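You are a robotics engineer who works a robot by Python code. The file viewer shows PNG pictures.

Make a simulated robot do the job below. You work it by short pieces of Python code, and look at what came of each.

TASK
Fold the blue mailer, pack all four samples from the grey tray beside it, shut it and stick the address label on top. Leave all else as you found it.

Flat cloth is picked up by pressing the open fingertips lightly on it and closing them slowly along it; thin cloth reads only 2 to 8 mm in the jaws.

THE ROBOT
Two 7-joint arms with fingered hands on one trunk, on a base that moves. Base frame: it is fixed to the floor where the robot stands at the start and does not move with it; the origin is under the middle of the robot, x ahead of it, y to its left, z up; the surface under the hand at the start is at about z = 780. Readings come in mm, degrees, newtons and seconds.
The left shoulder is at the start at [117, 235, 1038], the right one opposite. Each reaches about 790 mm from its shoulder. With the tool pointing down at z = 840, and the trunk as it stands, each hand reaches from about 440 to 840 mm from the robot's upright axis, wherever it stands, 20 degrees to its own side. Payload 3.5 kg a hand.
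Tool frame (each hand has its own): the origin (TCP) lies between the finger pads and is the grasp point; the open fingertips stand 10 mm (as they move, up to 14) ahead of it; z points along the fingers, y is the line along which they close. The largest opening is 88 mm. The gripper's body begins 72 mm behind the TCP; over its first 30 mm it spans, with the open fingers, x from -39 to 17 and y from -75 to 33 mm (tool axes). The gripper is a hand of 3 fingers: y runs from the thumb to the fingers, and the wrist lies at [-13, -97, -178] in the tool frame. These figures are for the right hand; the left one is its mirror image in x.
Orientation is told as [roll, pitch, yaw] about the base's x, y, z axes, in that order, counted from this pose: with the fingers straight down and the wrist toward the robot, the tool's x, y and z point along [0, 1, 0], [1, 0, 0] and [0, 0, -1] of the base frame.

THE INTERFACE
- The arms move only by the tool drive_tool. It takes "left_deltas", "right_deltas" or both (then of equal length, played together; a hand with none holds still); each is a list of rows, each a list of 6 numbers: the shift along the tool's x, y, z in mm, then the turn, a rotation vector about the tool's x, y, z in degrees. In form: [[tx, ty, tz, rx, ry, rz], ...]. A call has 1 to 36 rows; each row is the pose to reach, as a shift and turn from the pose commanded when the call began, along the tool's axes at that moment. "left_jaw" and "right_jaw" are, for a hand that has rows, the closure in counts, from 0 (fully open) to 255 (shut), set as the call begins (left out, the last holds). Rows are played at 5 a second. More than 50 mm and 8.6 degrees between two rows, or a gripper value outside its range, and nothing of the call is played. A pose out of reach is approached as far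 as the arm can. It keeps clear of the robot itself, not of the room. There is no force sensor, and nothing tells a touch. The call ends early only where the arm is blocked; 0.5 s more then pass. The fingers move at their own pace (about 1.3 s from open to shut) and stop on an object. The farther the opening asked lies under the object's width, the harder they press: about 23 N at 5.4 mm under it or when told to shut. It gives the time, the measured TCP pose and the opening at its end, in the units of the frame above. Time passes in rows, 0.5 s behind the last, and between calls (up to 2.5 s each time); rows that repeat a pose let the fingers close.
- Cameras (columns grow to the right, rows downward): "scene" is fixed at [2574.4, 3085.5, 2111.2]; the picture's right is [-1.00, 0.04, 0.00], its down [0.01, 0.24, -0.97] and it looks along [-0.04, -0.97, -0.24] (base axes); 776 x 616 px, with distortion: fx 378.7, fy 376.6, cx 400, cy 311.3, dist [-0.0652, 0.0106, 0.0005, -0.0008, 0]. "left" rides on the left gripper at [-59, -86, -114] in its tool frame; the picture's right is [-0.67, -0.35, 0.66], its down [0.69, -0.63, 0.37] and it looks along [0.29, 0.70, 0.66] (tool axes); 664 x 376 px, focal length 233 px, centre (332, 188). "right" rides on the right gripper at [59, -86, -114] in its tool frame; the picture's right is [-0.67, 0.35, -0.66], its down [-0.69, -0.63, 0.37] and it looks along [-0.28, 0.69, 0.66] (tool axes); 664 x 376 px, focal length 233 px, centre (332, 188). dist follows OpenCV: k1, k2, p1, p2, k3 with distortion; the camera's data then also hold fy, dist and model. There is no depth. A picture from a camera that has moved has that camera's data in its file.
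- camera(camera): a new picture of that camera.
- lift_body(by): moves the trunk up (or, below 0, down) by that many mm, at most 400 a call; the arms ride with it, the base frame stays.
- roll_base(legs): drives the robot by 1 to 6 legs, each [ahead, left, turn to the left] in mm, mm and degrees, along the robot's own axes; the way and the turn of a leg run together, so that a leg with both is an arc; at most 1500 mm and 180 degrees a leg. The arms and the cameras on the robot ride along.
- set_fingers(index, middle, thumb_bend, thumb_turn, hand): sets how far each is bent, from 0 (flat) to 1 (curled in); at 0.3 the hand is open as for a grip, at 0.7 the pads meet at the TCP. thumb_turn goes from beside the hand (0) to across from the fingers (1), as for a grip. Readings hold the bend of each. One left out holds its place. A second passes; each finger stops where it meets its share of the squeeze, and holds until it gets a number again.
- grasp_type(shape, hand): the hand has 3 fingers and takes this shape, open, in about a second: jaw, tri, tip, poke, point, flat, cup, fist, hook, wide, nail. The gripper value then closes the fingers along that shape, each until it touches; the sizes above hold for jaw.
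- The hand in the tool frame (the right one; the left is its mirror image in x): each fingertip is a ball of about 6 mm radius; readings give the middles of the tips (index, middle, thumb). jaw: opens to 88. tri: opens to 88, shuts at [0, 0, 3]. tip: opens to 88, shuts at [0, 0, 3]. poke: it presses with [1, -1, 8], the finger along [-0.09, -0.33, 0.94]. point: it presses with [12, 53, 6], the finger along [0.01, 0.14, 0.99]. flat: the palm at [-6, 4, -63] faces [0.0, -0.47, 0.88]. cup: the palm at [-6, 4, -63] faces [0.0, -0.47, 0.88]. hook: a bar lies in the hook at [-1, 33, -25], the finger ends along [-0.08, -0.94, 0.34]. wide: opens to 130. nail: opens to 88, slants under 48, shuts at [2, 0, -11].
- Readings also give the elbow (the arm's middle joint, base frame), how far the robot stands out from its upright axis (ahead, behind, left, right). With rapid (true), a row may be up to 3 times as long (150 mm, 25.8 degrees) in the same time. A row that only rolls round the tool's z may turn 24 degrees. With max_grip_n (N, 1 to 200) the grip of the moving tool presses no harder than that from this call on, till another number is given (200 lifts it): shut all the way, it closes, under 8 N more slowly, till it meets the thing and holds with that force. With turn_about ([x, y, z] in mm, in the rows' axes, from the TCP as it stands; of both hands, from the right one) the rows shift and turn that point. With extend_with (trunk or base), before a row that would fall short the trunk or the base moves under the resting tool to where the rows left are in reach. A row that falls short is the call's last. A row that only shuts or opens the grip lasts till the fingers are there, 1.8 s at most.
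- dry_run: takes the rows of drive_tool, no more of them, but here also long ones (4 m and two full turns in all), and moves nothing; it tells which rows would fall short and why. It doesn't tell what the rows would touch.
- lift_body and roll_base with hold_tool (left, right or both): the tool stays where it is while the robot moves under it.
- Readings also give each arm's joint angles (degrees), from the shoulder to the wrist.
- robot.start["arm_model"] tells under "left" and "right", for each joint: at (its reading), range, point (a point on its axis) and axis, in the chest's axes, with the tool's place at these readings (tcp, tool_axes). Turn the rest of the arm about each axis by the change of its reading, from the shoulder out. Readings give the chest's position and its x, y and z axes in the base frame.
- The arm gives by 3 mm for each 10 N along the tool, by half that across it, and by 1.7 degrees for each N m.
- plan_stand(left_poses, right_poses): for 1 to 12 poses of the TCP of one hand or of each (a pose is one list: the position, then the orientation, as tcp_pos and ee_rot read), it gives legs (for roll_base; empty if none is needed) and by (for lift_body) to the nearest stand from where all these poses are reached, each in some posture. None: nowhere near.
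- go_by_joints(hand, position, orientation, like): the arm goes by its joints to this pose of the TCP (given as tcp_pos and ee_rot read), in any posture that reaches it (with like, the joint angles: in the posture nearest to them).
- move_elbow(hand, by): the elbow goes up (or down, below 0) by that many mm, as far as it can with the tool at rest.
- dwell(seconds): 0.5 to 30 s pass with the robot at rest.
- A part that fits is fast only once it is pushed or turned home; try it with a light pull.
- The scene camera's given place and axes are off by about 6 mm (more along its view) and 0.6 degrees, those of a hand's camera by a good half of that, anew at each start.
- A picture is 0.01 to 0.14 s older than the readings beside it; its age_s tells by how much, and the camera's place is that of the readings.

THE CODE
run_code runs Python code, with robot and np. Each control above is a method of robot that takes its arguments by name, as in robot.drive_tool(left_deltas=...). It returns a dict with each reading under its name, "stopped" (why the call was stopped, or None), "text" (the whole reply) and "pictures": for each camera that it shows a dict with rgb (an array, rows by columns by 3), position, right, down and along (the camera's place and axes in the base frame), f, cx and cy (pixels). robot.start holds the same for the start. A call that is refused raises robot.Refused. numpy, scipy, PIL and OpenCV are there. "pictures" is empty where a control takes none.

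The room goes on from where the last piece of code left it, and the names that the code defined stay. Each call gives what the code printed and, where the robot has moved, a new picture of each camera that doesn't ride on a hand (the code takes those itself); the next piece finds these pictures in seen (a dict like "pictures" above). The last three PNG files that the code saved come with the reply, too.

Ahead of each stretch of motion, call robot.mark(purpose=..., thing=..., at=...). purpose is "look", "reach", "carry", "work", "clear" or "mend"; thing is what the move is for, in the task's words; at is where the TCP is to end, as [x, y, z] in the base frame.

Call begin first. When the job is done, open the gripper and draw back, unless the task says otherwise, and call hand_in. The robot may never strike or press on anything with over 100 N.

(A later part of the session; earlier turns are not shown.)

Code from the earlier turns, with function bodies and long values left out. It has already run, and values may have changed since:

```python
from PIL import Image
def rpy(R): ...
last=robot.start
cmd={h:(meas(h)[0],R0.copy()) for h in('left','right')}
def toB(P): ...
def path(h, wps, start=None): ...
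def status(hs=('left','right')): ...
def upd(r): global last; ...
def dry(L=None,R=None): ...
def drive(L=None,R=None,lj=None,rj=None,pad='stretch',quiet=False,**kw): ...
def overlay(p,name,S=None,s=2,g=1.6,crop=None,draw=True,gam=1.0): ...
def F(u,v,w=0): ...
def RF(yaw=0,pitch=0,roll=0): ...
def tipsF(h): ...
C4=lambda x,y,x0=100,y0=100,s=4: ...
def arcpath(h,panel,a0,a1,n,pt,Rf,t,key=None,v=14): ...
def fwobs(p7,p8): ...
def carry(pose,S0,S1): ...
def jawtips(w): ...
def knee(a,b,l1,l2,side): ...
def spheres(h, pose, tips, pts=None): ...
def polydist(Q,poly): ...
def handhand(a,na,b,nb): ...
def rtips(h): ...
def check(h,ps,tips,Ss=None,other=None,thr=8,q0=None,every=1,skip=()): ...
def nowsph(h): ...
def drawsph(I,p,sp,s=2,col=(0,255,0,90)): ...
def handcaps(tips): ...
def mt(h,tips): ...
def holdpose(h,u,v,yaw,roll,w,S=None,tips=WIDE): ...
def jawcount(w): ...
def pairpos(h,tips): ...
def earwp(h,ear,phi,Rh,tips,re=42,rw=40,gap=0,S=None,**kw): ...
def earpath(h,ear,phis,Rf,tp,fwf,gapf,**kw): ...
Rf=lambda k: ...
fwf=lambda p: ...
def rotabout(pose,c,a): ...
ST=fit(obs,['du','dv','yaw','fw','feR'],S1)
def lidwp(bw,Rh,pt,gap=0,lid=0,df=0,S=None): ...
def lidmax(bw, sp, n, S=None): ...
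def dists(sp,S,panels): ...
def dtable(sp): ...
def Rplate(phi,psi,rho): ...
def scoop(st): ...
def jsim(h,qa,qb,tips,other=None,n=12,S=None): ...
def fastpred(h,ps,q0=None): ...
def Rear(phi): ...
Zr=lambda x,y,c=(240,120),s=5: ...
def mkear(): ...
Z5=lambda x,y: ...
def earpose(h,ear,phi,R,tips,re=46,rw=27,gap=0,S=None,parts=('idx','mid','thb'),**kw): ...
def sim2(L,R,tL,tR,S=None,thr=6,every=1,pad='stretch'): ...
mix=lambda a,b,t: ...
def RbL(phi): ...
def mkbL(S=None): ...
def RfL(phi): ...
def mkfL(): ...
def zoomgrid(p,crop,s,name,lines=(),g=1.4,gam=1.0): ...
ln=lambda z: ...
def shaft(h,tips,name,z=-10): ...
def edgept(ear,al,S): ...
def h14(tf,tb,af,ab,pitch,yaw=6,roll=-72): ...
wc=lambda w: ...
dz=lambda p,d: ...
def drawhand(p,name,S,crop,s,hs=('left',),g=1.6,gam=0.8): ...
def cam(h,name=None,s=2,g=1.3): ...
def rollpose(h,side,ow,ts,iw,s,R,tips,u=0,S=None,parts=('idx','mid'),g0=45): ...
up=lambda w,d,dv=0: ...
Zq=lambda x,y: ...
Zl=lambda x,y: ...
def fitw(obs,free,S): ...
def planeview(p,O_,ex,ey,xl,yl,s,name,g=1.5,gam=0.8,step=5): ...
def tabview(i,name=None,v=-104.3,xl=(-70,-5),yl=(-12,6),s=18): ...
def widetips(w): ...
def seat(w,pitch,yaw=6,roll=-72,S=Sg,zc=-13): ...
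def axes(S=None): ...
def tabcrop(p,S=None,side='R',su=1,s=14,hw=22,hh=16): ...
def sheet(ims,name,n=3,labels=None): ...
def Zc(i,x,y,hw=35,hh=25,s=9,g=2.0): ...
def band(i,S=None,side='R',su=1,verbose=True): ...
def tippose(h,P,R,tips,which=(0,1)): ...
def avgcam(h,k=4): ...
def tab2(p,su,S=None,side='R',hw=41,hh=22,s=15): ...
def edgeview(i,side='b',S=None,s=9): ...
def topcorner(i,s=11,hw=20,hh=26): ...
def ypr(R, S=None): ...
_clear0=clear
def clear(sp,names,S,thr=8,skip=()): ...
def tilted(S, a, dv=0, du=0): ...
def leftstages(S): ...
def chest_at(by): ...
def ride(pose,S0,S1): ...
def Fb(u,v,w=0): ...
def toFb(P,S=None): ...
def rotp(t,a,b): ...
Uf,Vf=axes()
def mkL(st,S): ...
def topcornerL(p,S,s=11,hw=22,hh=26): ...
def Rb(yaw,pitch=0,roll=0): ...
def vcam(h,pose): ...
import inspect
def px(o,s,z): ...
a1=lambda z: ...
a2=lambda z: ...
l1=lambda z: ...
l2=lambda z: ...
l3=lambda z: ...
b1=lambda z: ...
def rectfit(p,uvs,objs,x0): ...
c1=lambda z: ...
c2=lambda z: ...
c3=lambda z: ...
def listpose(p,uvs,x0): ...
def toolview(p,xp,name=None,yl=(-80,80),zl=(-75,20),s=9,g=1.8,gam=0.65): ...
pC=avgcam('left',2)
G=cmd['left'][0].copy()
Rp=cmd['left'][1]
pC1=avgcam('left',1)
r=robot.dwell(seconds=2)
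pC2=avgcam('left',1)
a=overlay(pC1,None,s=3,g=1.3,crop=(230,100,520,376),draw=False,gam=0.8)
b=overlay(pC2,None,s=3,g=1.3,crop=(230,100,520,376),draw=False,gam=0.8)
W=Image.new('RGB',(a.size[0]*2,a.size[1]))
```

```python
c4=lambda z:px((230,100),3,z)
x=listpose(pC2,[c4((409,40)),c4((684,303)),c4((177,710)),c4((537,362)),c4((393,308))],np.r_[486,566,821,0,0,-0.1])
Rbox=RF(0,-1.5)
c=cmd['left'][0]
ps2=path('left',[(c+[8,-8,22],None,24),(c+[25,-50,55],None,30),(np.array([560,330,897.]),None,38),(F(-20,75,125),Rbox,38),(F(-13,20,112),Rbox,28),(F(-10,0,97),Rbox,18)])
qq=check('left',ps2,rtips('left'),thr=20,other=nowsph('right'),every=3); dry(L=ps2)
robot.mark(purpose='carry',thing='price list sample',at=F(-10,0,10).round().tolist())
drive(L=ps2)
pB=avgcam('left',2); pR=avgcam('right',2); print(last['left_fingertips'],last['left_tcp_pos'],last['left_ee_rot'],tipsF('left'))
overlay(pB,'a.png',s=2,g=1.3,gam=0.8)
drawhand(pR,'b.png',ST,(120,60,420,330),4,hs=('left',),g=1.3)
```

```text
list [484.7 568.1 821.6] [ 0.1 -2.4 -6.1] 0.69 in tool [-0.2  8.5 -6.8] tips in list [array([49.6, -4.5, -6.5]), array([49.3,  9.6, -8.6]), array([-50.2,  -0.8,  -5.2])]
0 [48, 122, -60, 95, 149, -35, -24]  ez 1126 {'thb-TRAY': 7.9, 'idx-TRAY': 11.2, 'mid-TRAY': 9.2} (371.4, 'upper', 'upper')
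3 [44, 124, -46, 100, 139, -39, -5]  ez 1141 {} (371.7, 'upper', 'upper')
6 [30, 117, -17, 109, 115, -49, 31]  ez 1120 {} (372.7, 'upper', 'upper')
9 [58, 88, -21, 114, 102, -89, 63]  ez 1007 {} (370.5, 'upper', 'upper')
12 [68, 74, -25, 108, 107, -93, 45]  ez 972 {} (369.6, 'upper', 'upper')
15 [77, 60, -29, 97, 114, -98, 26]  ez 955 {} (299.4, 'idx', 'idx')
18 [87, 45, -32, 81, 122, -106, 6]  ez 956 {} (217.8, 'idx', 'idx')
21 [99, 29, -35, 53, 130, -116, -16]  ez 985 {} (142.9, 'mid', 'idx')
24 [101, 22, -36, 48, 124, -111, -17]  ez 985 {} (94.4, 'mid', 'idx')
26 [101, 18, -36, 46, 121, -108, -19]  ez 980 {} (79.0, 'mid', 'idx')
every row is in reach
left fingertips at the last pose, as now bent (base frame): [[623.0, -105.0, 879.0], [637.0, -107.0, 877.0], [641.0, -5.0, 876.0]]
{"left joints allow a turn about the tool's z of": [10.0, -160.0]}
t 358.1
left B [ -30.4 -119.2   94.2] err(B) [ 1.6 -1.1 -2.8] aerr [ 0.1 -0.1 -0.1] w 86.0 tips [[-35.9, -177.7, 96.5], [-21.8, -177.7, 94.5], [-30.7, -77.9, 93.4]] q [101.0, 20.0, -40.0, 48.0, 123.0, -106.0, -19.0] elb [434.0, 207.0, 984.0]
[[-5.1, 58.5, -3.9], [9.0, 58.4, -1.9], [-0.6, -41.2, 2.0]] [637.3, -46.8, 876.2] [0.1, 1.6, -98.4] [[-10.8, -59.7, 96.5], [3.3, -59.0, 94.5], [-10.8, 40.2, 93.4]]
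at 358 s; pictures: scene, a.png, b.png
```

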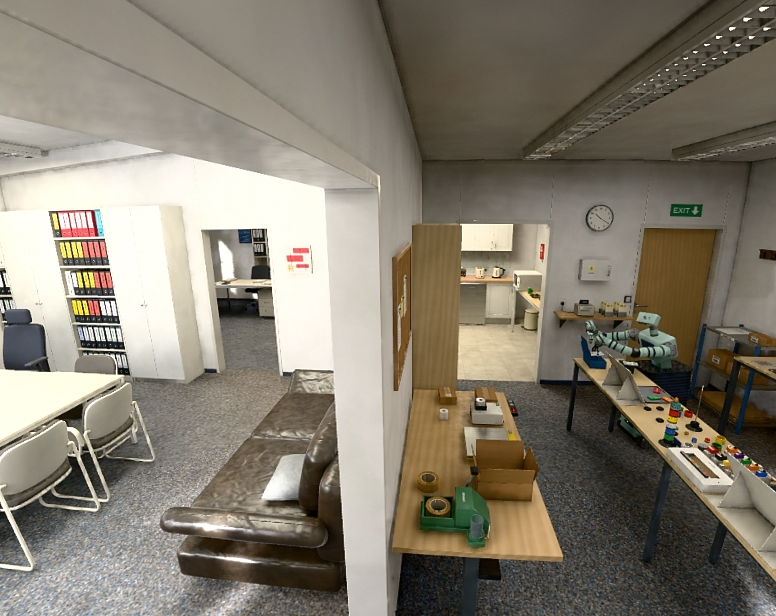

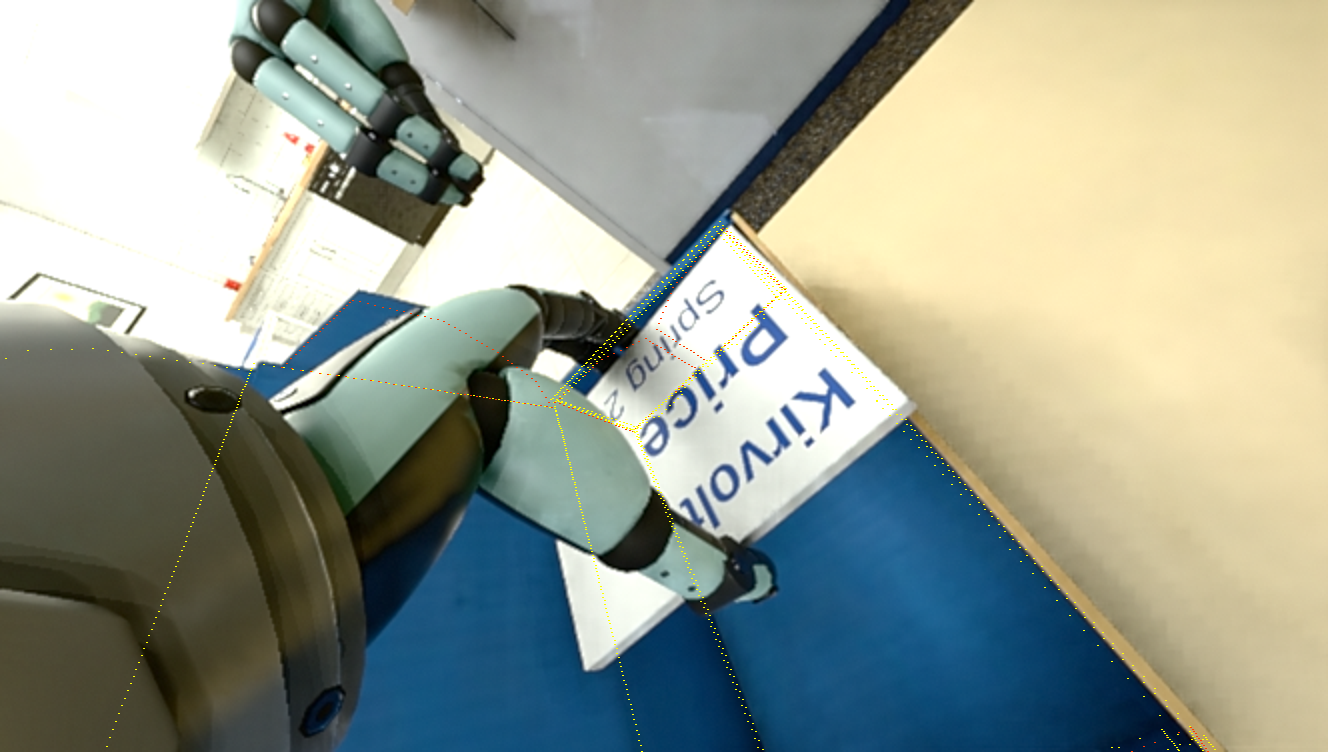

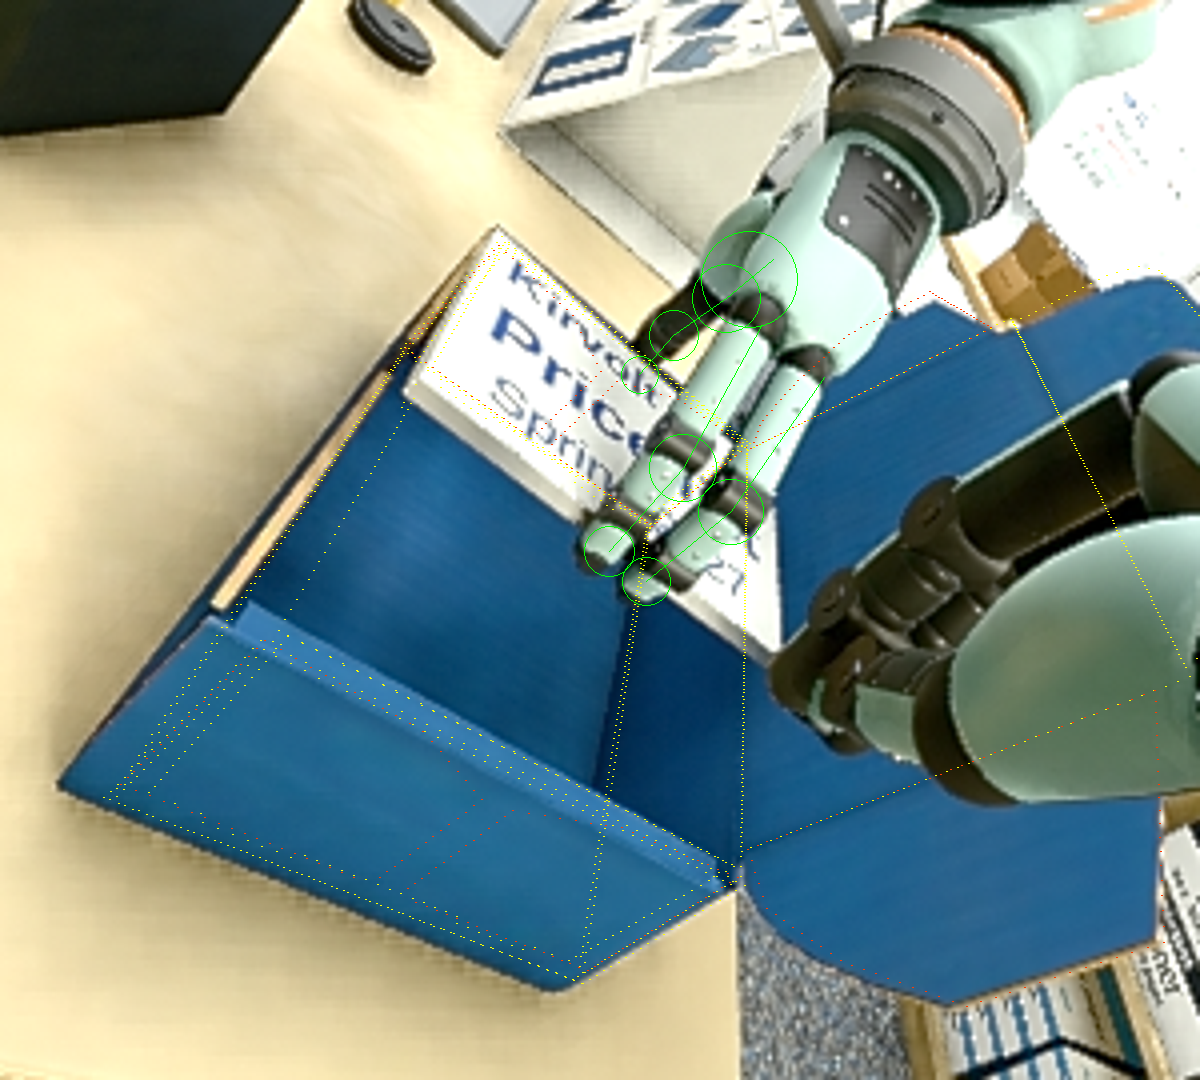

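```python
import builtins
fs=[v for v in list(globals().values()) if inspect.isfunction(v) and v.__globals__ is globals()]
def gl(c):
    s=set(c.co_names)
    for k in c.co_consts:
        if inspect.iscode(k): s|=gl(k)
    return s
used={}
for f in fs:
    for n in gl(f.__code__):
        if n in globals() and not inspect.isfunction(globals()[n]) and not inspect.ismodule(globals()[n]) and not inspect.isclass(globals()[n]): used.setdefault(n,[]).append(f.__name__)
for n,v in used.items(): print(n, str(globals()[n])[:70].replace('\n',' '), v[:8])
```

```text
R0 [[ 0.  1.  0.]  [ 1.  0.  0.]  [ 0.  0. -1.]] ['Rrpy', 'rpy', 'RB', 'ypr', 'Rb']
T [480.  568.  804.5] ['rpy', 'ang', 'rows', 'status', 'corr', 'chest', 'fk', 'ik']
last {'stopped': None, 'text': 'taken', 'clock': 358.1, 'left_tcp_pos': [63 ['meas', 'status', 'upd', 'drive', 'cam', 'chest', 'predict', 'tip']
Z [0. 0. 1.] ['B', 'toB', 'RB', 'TF', 'rotabout', 'ypr', 'rotp', 'Rb']
V [0.1391731  0.99026807 0.        ] ['B', 'toB', 'calib', 'dtable', 'clear', 'tilted']
O [684.  67. 782.] ['B', 'toB', 'calib', 'dtable', 'clear']
U [ 0.99026807 -0.1391731   0.        ] ['B', 'toB', 'calib', 'dtable', 'h14', 'clear', 'tilted']
th [433.30443272 572.45292885 796.3       ] ['RB', 'ypr']
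cmd {'left': (array([635.84809597, -45.51889513, 879.        ]), array([[  ['path', 'resample', 'rows', 'status', 'drive', 'sync']
robot <__main__.Robot object at 0x7fb1db9bc980> ['drive', 'dry', 'cam', 'avgcam', 'chest_at']
start (array([ 581.11249706, -172.52671775,  824.70346775]), array([[-0.5978 ['drive', 'chest_at']
PICS [('left', {'position': array([ 416. ,  230.4, 1153. ]), 'right': array ['cam', 'tabview', 'Zc', 'band', 'edgeview', 'topcorner']
segs [(array([-135.,   20.]), array([-135.,  105.]), array([-1.,  0.])), (a ['addseg', 'calib']
CAL {'left': array([-0.95661529,  0.97186412, -2.38782272,  0.10025925, -0 ['corr', 'calib']
views [{'position': array([ 416. ,  230.4, 1153. ]), 'right': array([-0.3489 ['unpack']
AM {'left': {'at': [80.95, 90.95, -28.25, 120.17, 120.32, -109.76, 86.81] ['fk', 'ik', 'family']
r_ (np.float64(0.87), 172, 40, 39, 'left', 62.9) ['ik', 'fit', 'spheres', 'fitw']
x [ 4.84678199e+02  5.68110106e+02  8.21576056e+02  1.24907427e-03  -4.2 ['calib', 'fit', 'fitw', 'rectfit']
PAN {'floor': (None, None, None, [(-66, -111), (-66, 111), (66, 111), (66, ['TF', 'overlay', 'dists', 'clear']
T0 {'O': array([684.,  67., 782.]), 'U': array([ 0.99026807, -0.1391731 , ['TF']
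ST {'floor': 0.0, 'fw': 90, 'bw': 90, 'lid': -14, 'tuck': 0.0, 'feL': 90, ['PT', 'overlay', 'fit', 'RF', 'toF', 'check', 'holdpose', 'earwp']
roll 5 ['polydist']
TRAYP [(395, 445), (675, 425), (690, 740), (410, 760)] ['clear']
tpB [[5.3, 40, 3], [-8.8, 40.5, 3.5], [42, -5, -40]] ['lidwp']
Vf [0.18987107 0.98180903 0.        ] ['Rplate', '<lambda>', 'tilted']
SHUT [[5.2, 10.202272727272728, 2.9022727272727273], [-8.9, 10.280454545454 ['scoop', 'mkear', 'mkfL']
phis [0, 15, 30, 45, 60, 75, 90, 105, 120, 135, 150, 165] ['mkear', 'mkbL']
T45 [[5.2, 26.522727272727273, 2.5227272727272725], [-8.9, 26.904545454545 ['mkbL']
phf [-7, 10, 27, 44, 60, 75, 90, 105, 120, 135, 150, 163] ['mkfL']
Rf_ [[ 0.98568605  0.16859128  0.        ]  [-0.16859128  0.98568605  0.   ['tabview']
tf_ [648.93880322  -5.7247465  782.        ] ['tabview']
Sn {'floor': 0.0, 'fw': np.float64(90.64846874967076), 'bw': np.float64(8 ['tab2', 'edgeview', 'topcorner']
DISP [(-177, 64), (-213, -50), (-320, -16), (-284, 100)] ['clear']
Uf [ 0.98180903 -0.18987107  0.        ] ['tilted']
Sb {'floor': 0.0, 'fw': 90, 'bw': 90, 'lid': np.float64(-12.0418136911225 ['Fb', 'toFb']
ax [ 0.93427422 -0.35655373  0.00106139] ['rotp']
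p0 [662.46735057  55.26014676 818.        ] ['rotp']
e0 [ 624.30569082 -157.871122    780.97837872] ['rotp']
Rr0 [[-0.87759482 -0.00640362  0.47936033]  [ 0.18306869  0.919658    0.34 ['rotp']
objsL [array([ 45., -64.,   0.]), array([-45., -64.,   0.]), array([-45.,  6 ['listpose']
at 358 s; pictures: none, as the robot has not moved
```

```python
th=np.radians(-8.0); print(rpy(RF(0,0)) if callable(rpy) else '')
def objclear(ps,corners,S=None,thr=10):
    S=S or ST
    for i,(p_,R_) in enumerate(ps):
        sp=np.array([np.r_[p_+R_@c_,0.5] for c_ in corners]); res=_clear0(sp,np.array(['obj']*len(sp)),S,thr)
        if res: print(' obj',i,res)
LC=[np.array([a,8.5+b,z]) for a in np.linspace(-64,64,5) for b in (-45,0,45) for z in (-6.8,-0.4)]
Rbox=RF(0,-1.5)
ps2=path('left',[(F(-26,0,104),RF(-45,-1.5)),(F(-10,0,92),Rbox)])
print(len(ps2)); qq=check('left',ps2,rtips('left'),thr=15,other=nowsph('right'),every=1); objclear(ps2,LC,thr=15); dry(L=ps2)
ps3=path('left',[(F(-10,0,11),RF(0,-2.5),15)],start=ps2[-1]); check('left',ps3,rtips('left'),thr=8,q0=qq); objclear(ps3,LC,thr=15)
```

```text
[  0.           0.         -10.94526014]
12
0 [99, 23, -41, 55, 120, -101, -12]  ez 976 {} (81.7, 'idx', 'idx')
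1 [98, 26, -42, 62, 116, -97, -4]  ez 972 {} (82.0, 'idx', 'idx')
2 [97, 28, -44, 67, 112, -93, 5]  ez 970 {} (83.2, 'idx', 'idx')
3 [97, 30, -46, 72, 107, -91, 14]  ez 971 {} (85.3, 'idx', 'idx')
4 [97, 31, -48, 76, 103, -89, 24]  ez 973 {} (88.2, 'idx', 'idx')
5 [97, 33, -49, 80, 99, -88, 34]  ez 977 {} (91.9, 'idx', 'idx')
6 [98, 33, -52, 82, 95, -88, 43]  ez 981 {} (96.7, 'palm', 'idx')
7 [99, 33, -54, 83, 92, -89, 53]  ez 985 {} (99.1, 'palm', 'idx')
8 [100, 33, -56, 84, 89, -91, 63]  ez 990 {} (102.2, 'palm', 'idx')
9 [101, 32, -58, 84, 87, -93, 73]  ez 995 {} (105.8, 'palm', 'idx')
10 [103, 31, -60, 83, 86, -96, 82]  ez 1000 {} (106.9, 'cam', 'palm')
11 [104, 30, -62, 82, 86, -100, 92]  ez 1005 {} (92.2, 'cam', 'idx')
 obj 0 {'obj-lid': 11.9}
 obj 1 {'obj-lid': 10.3}
 obj 2 {'obj-lid': 9.9}
 obj 3 {'obj-lid': 10.6}
 obj 4 {'obj-lid': 12.5}
 obj 6 {'obj-lid': 14.2}
 obj 7 {'obj-lid': 14.1}
every row is in reach
left fingertips at the last pose, as now bent (base frame): [[693.0, -63.0, 874.0], [696.0, -49.0, 872.0], [595.0, -40.0, 871.0]]
0 [103, 30, -63, 82, 85, -99, 92]  ez 997 {} 
1 [102, 29, -63, 82, 83, -97, 92]  ez 990 {} 
2 [101, 29, -64, 82, 81, -96, 91]  ez 982 {'thb-fw': 5.4} 
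3 [99, 29, -64, 82, 80, -95, 91]  ez 974 {'thb-fw': 1.9} 
4 [98, 28, -65, 81, 78, -94, 91]  ez 967 {'thb-fw': 1.9} 
5 [97, 28, -66, 81, 77, -92, 91]  ez 960 {'thb-floor': 4.3, 'idx-floor': 5.8, 'mid-floor': 3.9, 'thb-fw': 2.0, 'thb-TABLE': 6.3, 'idx-TABLE': 7.8, 'mid-TABLE': 5.9} 
 obj 5 {'obj-floor': 8.6, 'obj-TABLE': 10.6}
at 358 s; pictures: scene
```

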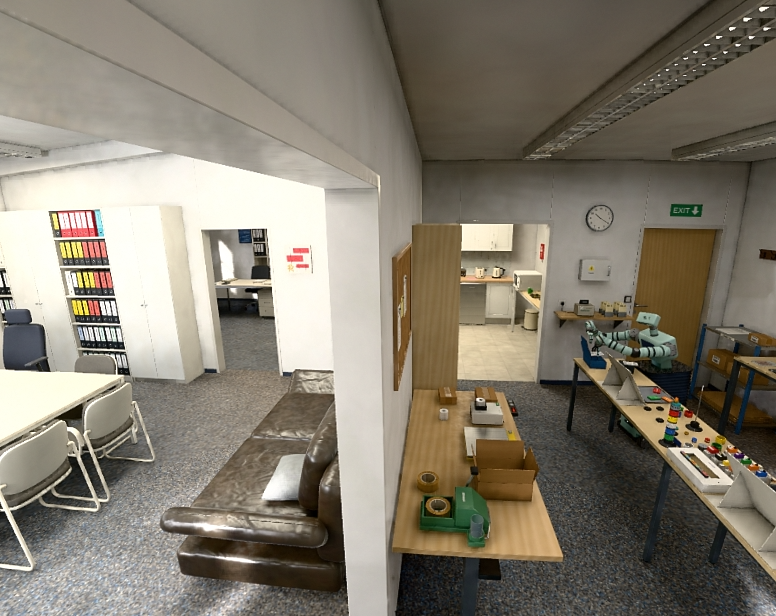

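```python
robot.mark(purpose='mend',thing='price list sample',at=F(-10,0,92).round().tolist())
drive(L=ps2)
pB=avgcam('left',2); pR=avgcam('right',2); print(last['left_fingertips'],last['left_tcp_pos'],last['left_ee_rot'],tipsF('left'))
overlay(pB,'a.png',s=2,g=1.3,gam=0.8)
drawhand(pR,'b.png',ST,(120,60,420,330),4,hs=('left',),g=1.3)
planeview(pB,F(0,0,68),-Vf,-Uf,(-130,130),(-90,90),5,'t1.png',g=1.3,gam=0.8,step=10)
```

```text
{"left joints allow a turn about the tool's z of": [100.0, -70.0]}
t 360.9
left B [ -30.6 -119.8   90.2] err(B) [ 1.4 -1.7 -1.8] aerr [ 0.   0.1 -0.1] w 86.0 tips [[27.6, -128.0, 92.5], [28.2, -113.9, 90.5], [-71.8, -118.3, 89.4]] q [104.0, 30.0, -62.0, 82.0, 86.0, -101.0, 92.0] elb [436.0, 245.0, 1001.0]
[[-5.1, 58.5, -3.9], [9.0, 58.4, -1.9], [-0.6, -41.2, 2.0]] [637.0, -47.4, 872.2] [0.0, 1.6, -11.0] [[50.1, -6.8, 92.5], [49.9, 7.3, 90.5], [-49.8, -2.2, 89.4]]
at 361 s; pictures: scene, a.png, b.png, t1.png
```

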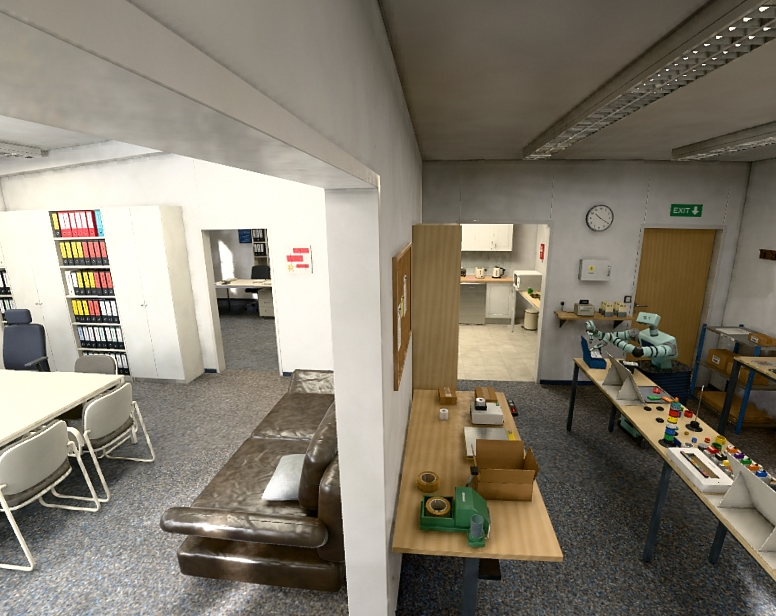

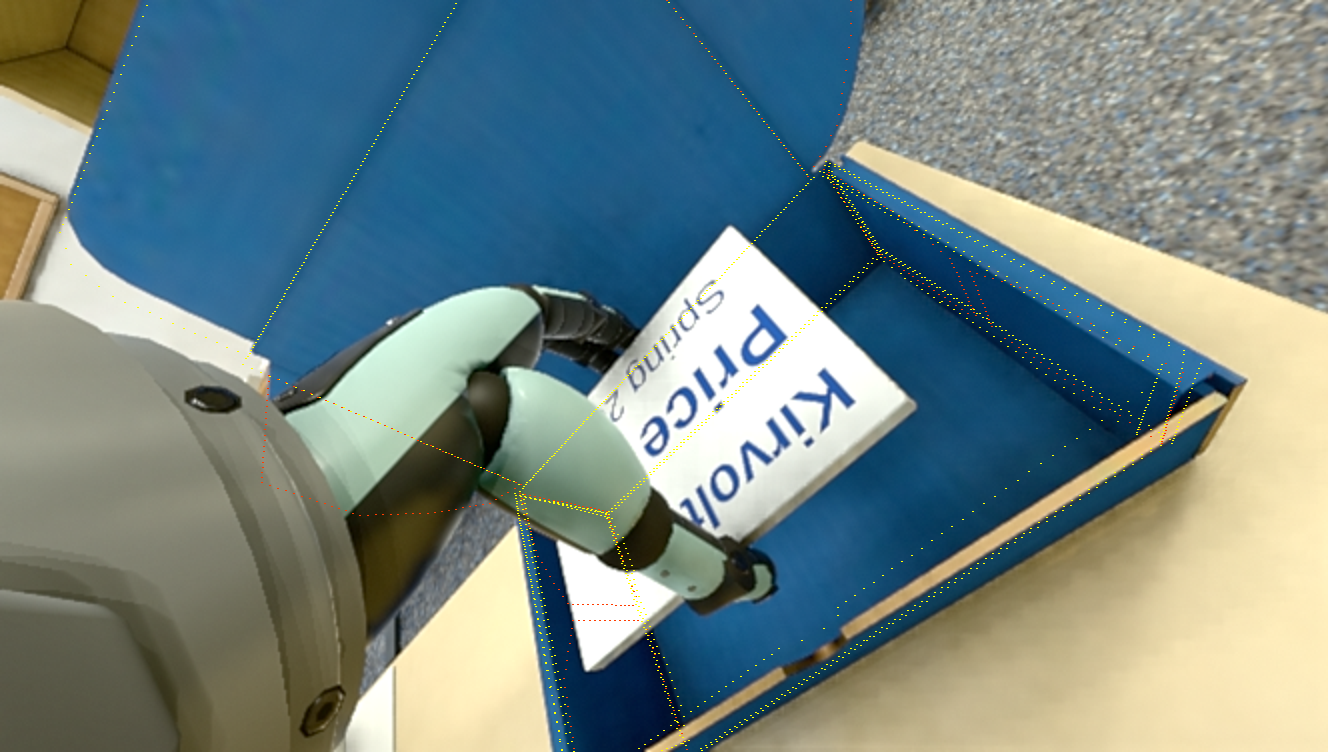

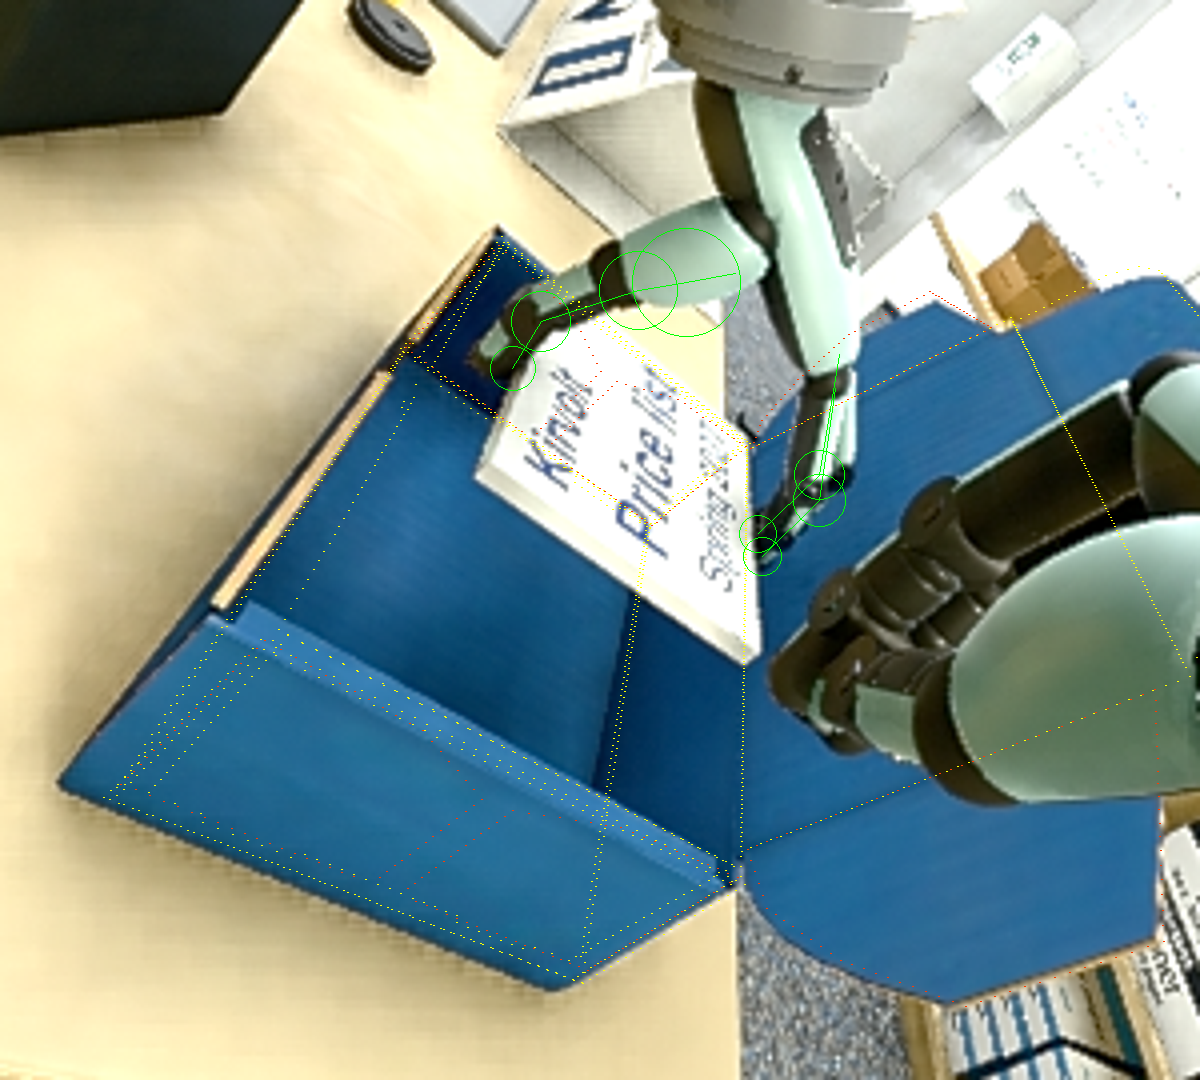

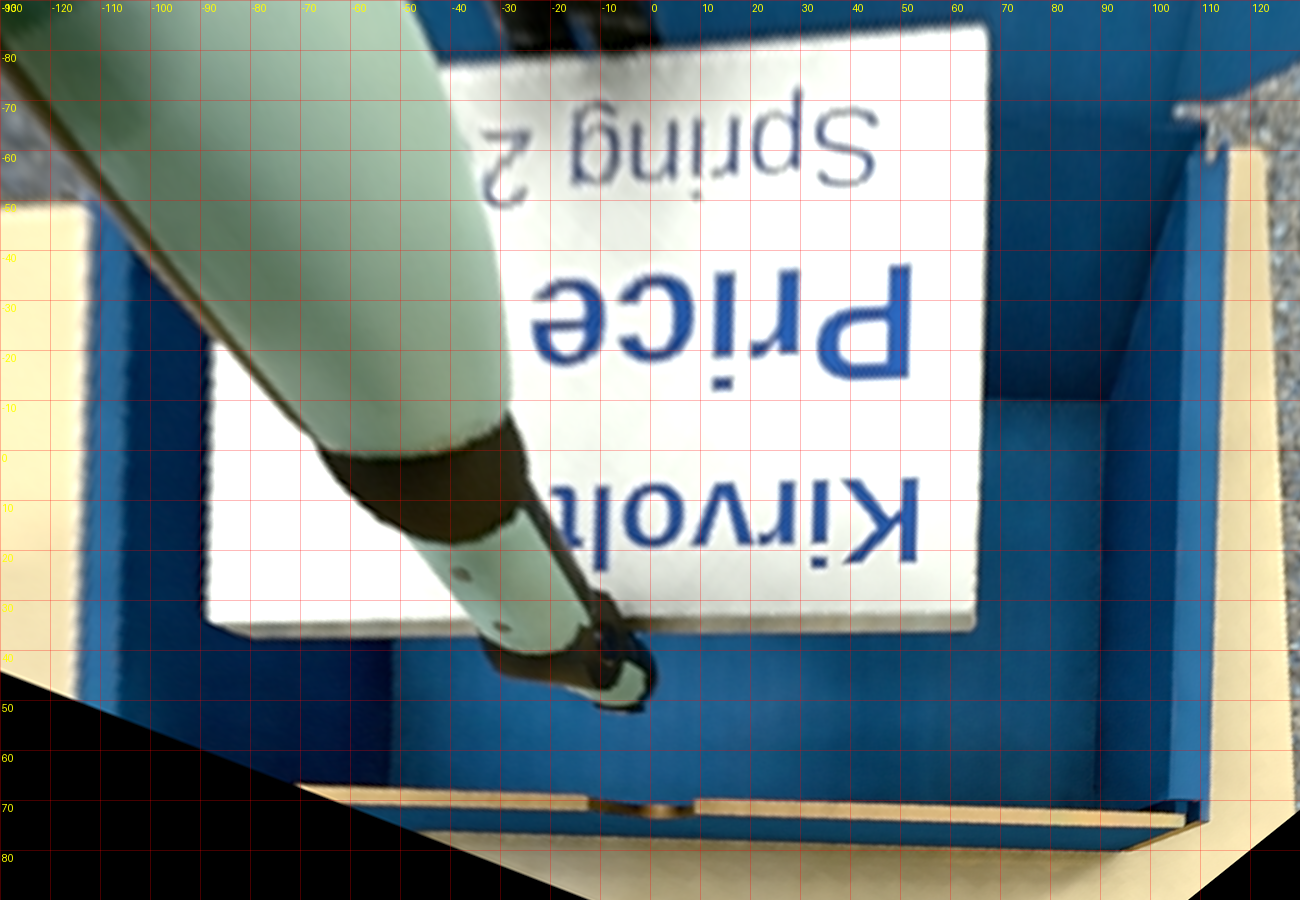

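```python
c0=F(-1.3,0,0); ST['yaw']=-4.55; b=toB(c0); ST['du'],ST['dv']=float(b[0]),float(b[1])
Uf=F(1,0,0)-F(0,0,0); Vf=F(0,1,0)-F(0,0,0); print(F(0,0,0),c0,Uf)
overlay(pB,'c.png',s=2,g=1.3,gam=0.8)
ps3=path('left',[(F(-10.5,1,70),RF(0,-2),15),(F(-10,1,22),RF(0,-3),16),(F(-10,1,11),RF(0,-3),6)]); check('left',ps3,rtips('left'),thr=8); dry(L=ps3)
robot.mark(purpose='carry',thing='price list sample',at=F(-10,1,11).round().tolist())
drive(L=ps3)
pB=avgcam('left',2); pR=avgcam('right',2); print(last['left_fingertips'],tipsF('left'))
overlay(pB,'a.png',s=2,g=1.3,gam=0.8)
overlay(pR,'b.png',crop=(120,60,420,330),s=4,g=1.3,gam=0.8)
```

```text
[644.38983455 -47.17077344 782.        ] [644.38983455 -47.17077344 782.        ] [ 0.97610676 -0.21729151  0.        ]
0 [103, 30, -62, 82, 85, -99, 91]  ez 995 {} 
1 [101, 30, -62, 82, 84, -98, 90]  ez 989 {} 
2 [100, 30, -62, 82, 82, -97, 89]  ez 982 {'thb-fw': 6.9} 
3 [99, 29, -63, 82, 81, -96, 89]  ez 975 {'thb-fw': 3.9} 
4 [98, 29, -63, 82, 80, -95, 89]  ez 969 {'thb-fw': 1.9} 
5 [97, 28, -64, 81, 78, -94, 88]  ez 962 {'thb-fw': 2.1} 
6 [96, 28, -64, 81, 78, -93, 88]  ez 959 {'thb-fw': 2.1} 
7 [96, 28, -64, 81, 77, -92, 88]  ez 956 {'thb-floor': 4.7, 'idx-floor': 5.3, 'mid-floor': 3.3, 'thb-fw': 2.1, 'thb-TABLE': 6.7, 'idx-TABLE': 7.3, 'mid-TABLE': 5.3} 
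every row is in reach
left fingertips at the last pose, as now bent (base frame): [[692.0, -63.0, 791.0], [695.0, -49.0, 789.0], [594.0, -37.0, 791.0]]
{"left joints allow a turn about the tool's z of": [90.0, -80.0]}
t 362.9
left B [ -33.9 -115.7    9.1] err(B) [-0.7  1.  -1.9] aerr [0.  0.1 0.1] w 86.0 tips [[24.1, -125.3, 9.8], [25.0, -111.3, 7.8], [-75.1, -113.2, 9.3]] q [96.0, 28.0, -64.0, 82.0, 77.0, -93.0, 89.0] elb [435.0, 248.0, 958.0]
[[-5.1, 58.5, -3.9], [9.0, 58.4, -1.9], [-0.6, -41.2, 2.0]] [[47.9, -3.0, 9.8], [47.6, 11.1, 7.8], [-52.0, 1.3, 9.3]]
at 363 s; pictures: scene, c.png, a.png, b.png
```

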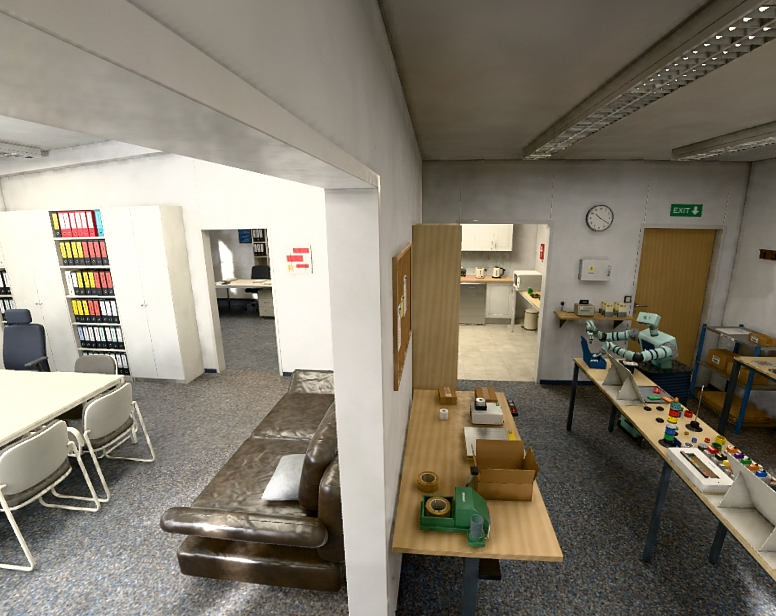

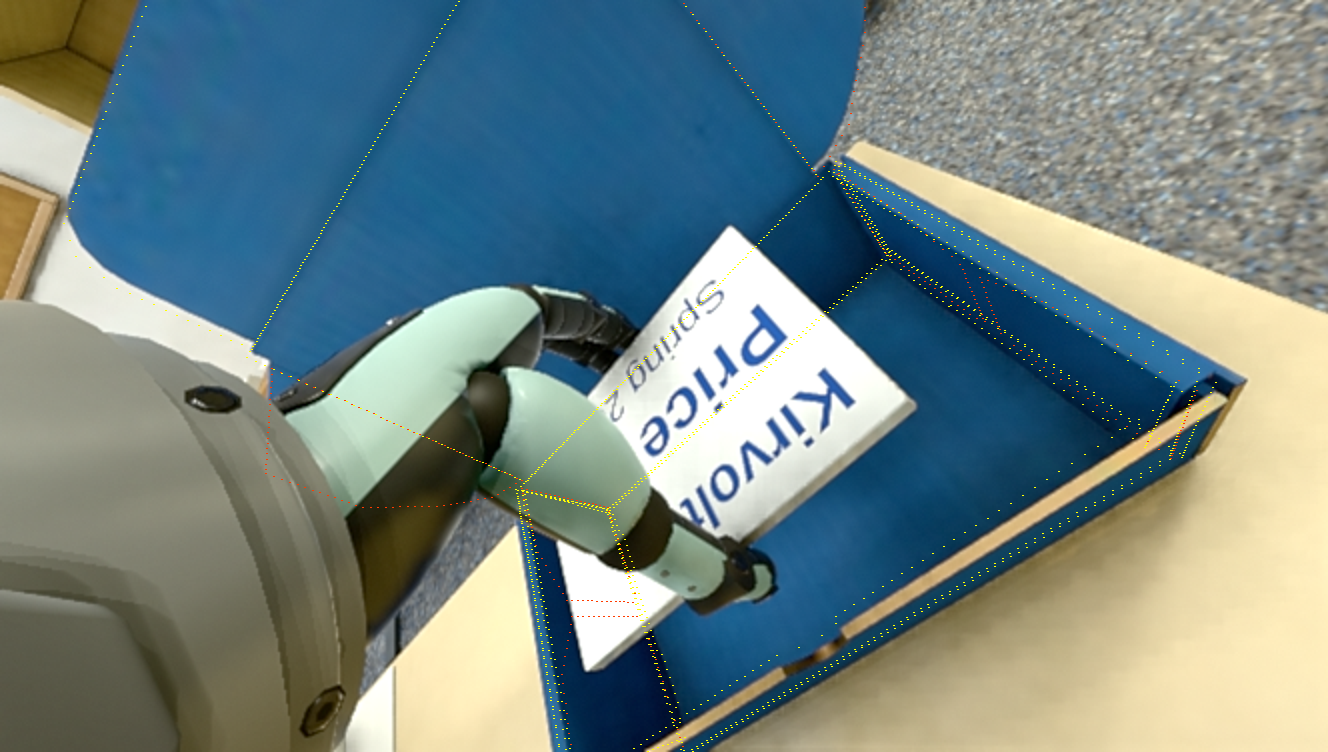

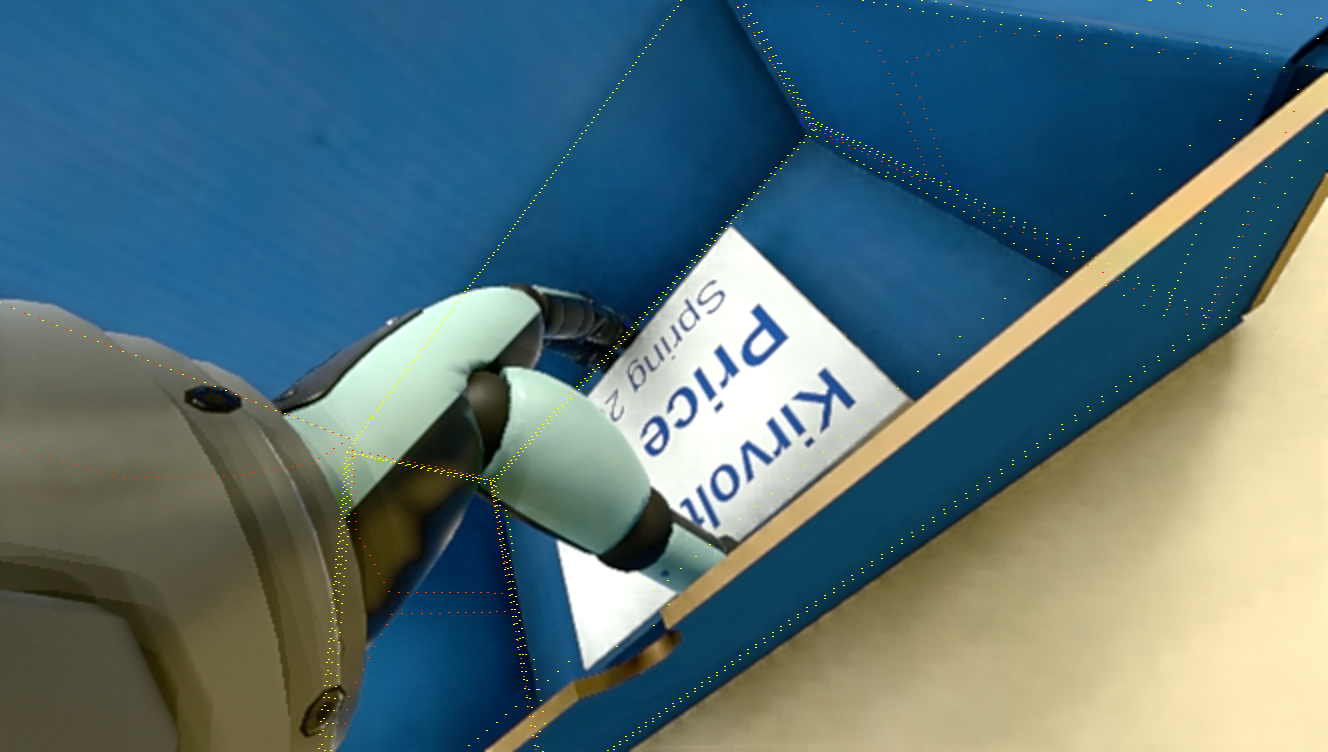

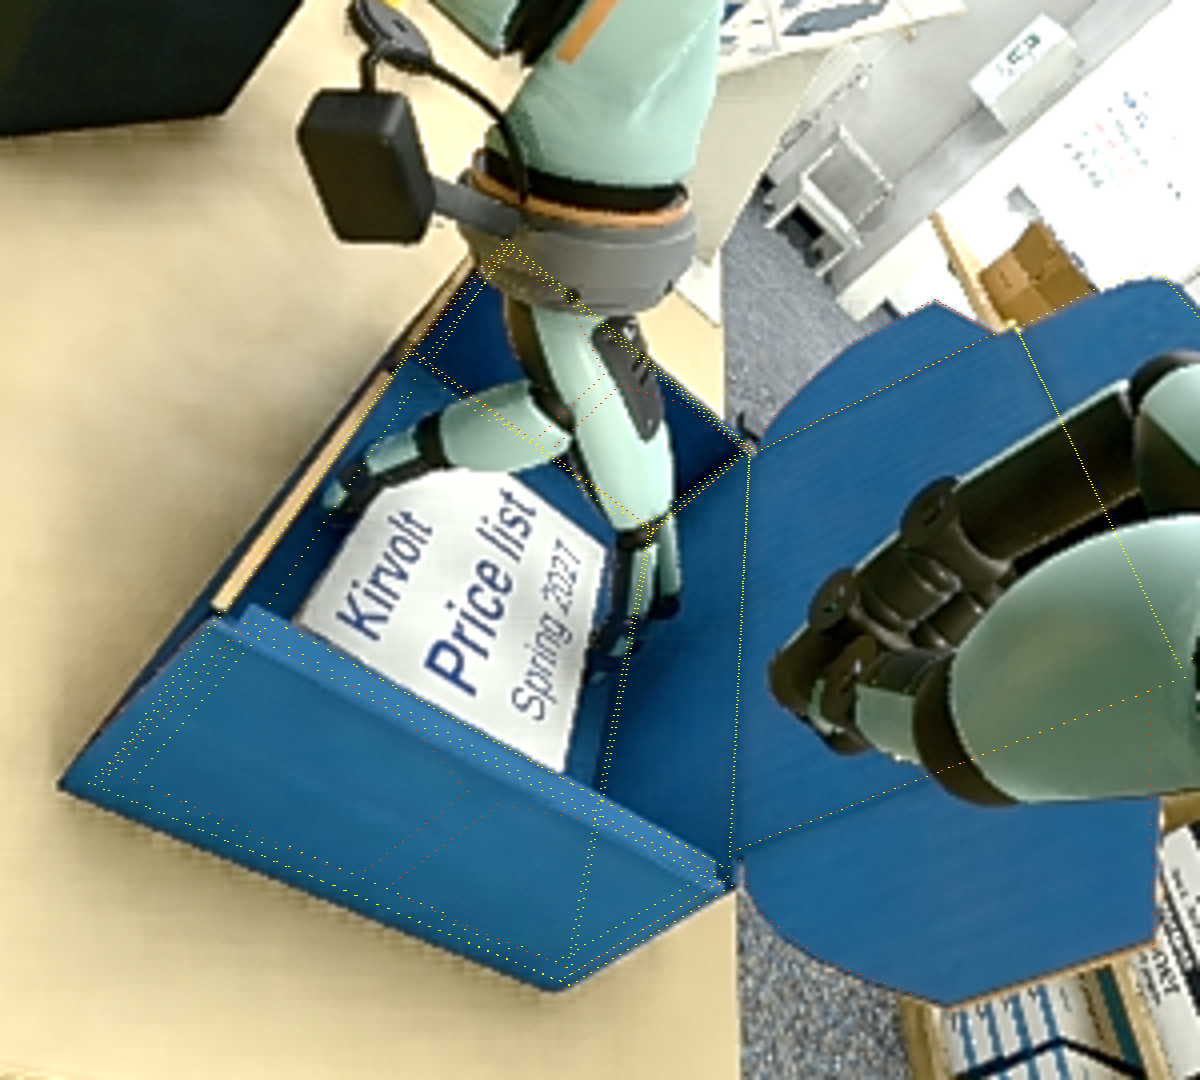

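```python
robot.mark(purpose='clear',thing='price list sample',at=F(-10,1,100).round().tolist())
r=robot.set_fingers(thumb_bend=0.3,hand='left'); upd(r); status(['left'])
pB=avgcam('left',1); pR=avgcam('right',1); print(last['left_fingertips'],tipsF('left'))
overlay(pB,'a.png',s=2,g=1.3,gam=0.8,draw=False)
overlay(pR,'b.png',crop=(120,60,420,330),s=4,g=1.3,gam=0.8,draw=False)
```

```text
left B [ -33.7 -115.5    9.1] err(B) [-0.4  1.3 -1.9] aerr [-0.  -0.   0.2] w 93.4 tips [[25.0, -125.2, 9.0], [25.3, -110.9, 7.9], [-82.8, -116.5, 10.0]] q [96.0, 28.0, -64.0, 82.0, 77.0, -93.0, 89.0] elb [431.0, 253.0, 956.0]
[[-5.3, 59.1, -3.0], [9.0, 58.4, -1.9], [-4.7, -48.9, 1.7]] [[48.7, -2.8, 9.0], [47.9, 11.5, 7.9], [-59.4, -2.7, 10.0]]
at 364 s; pictures: scene, a.png, b.png
```

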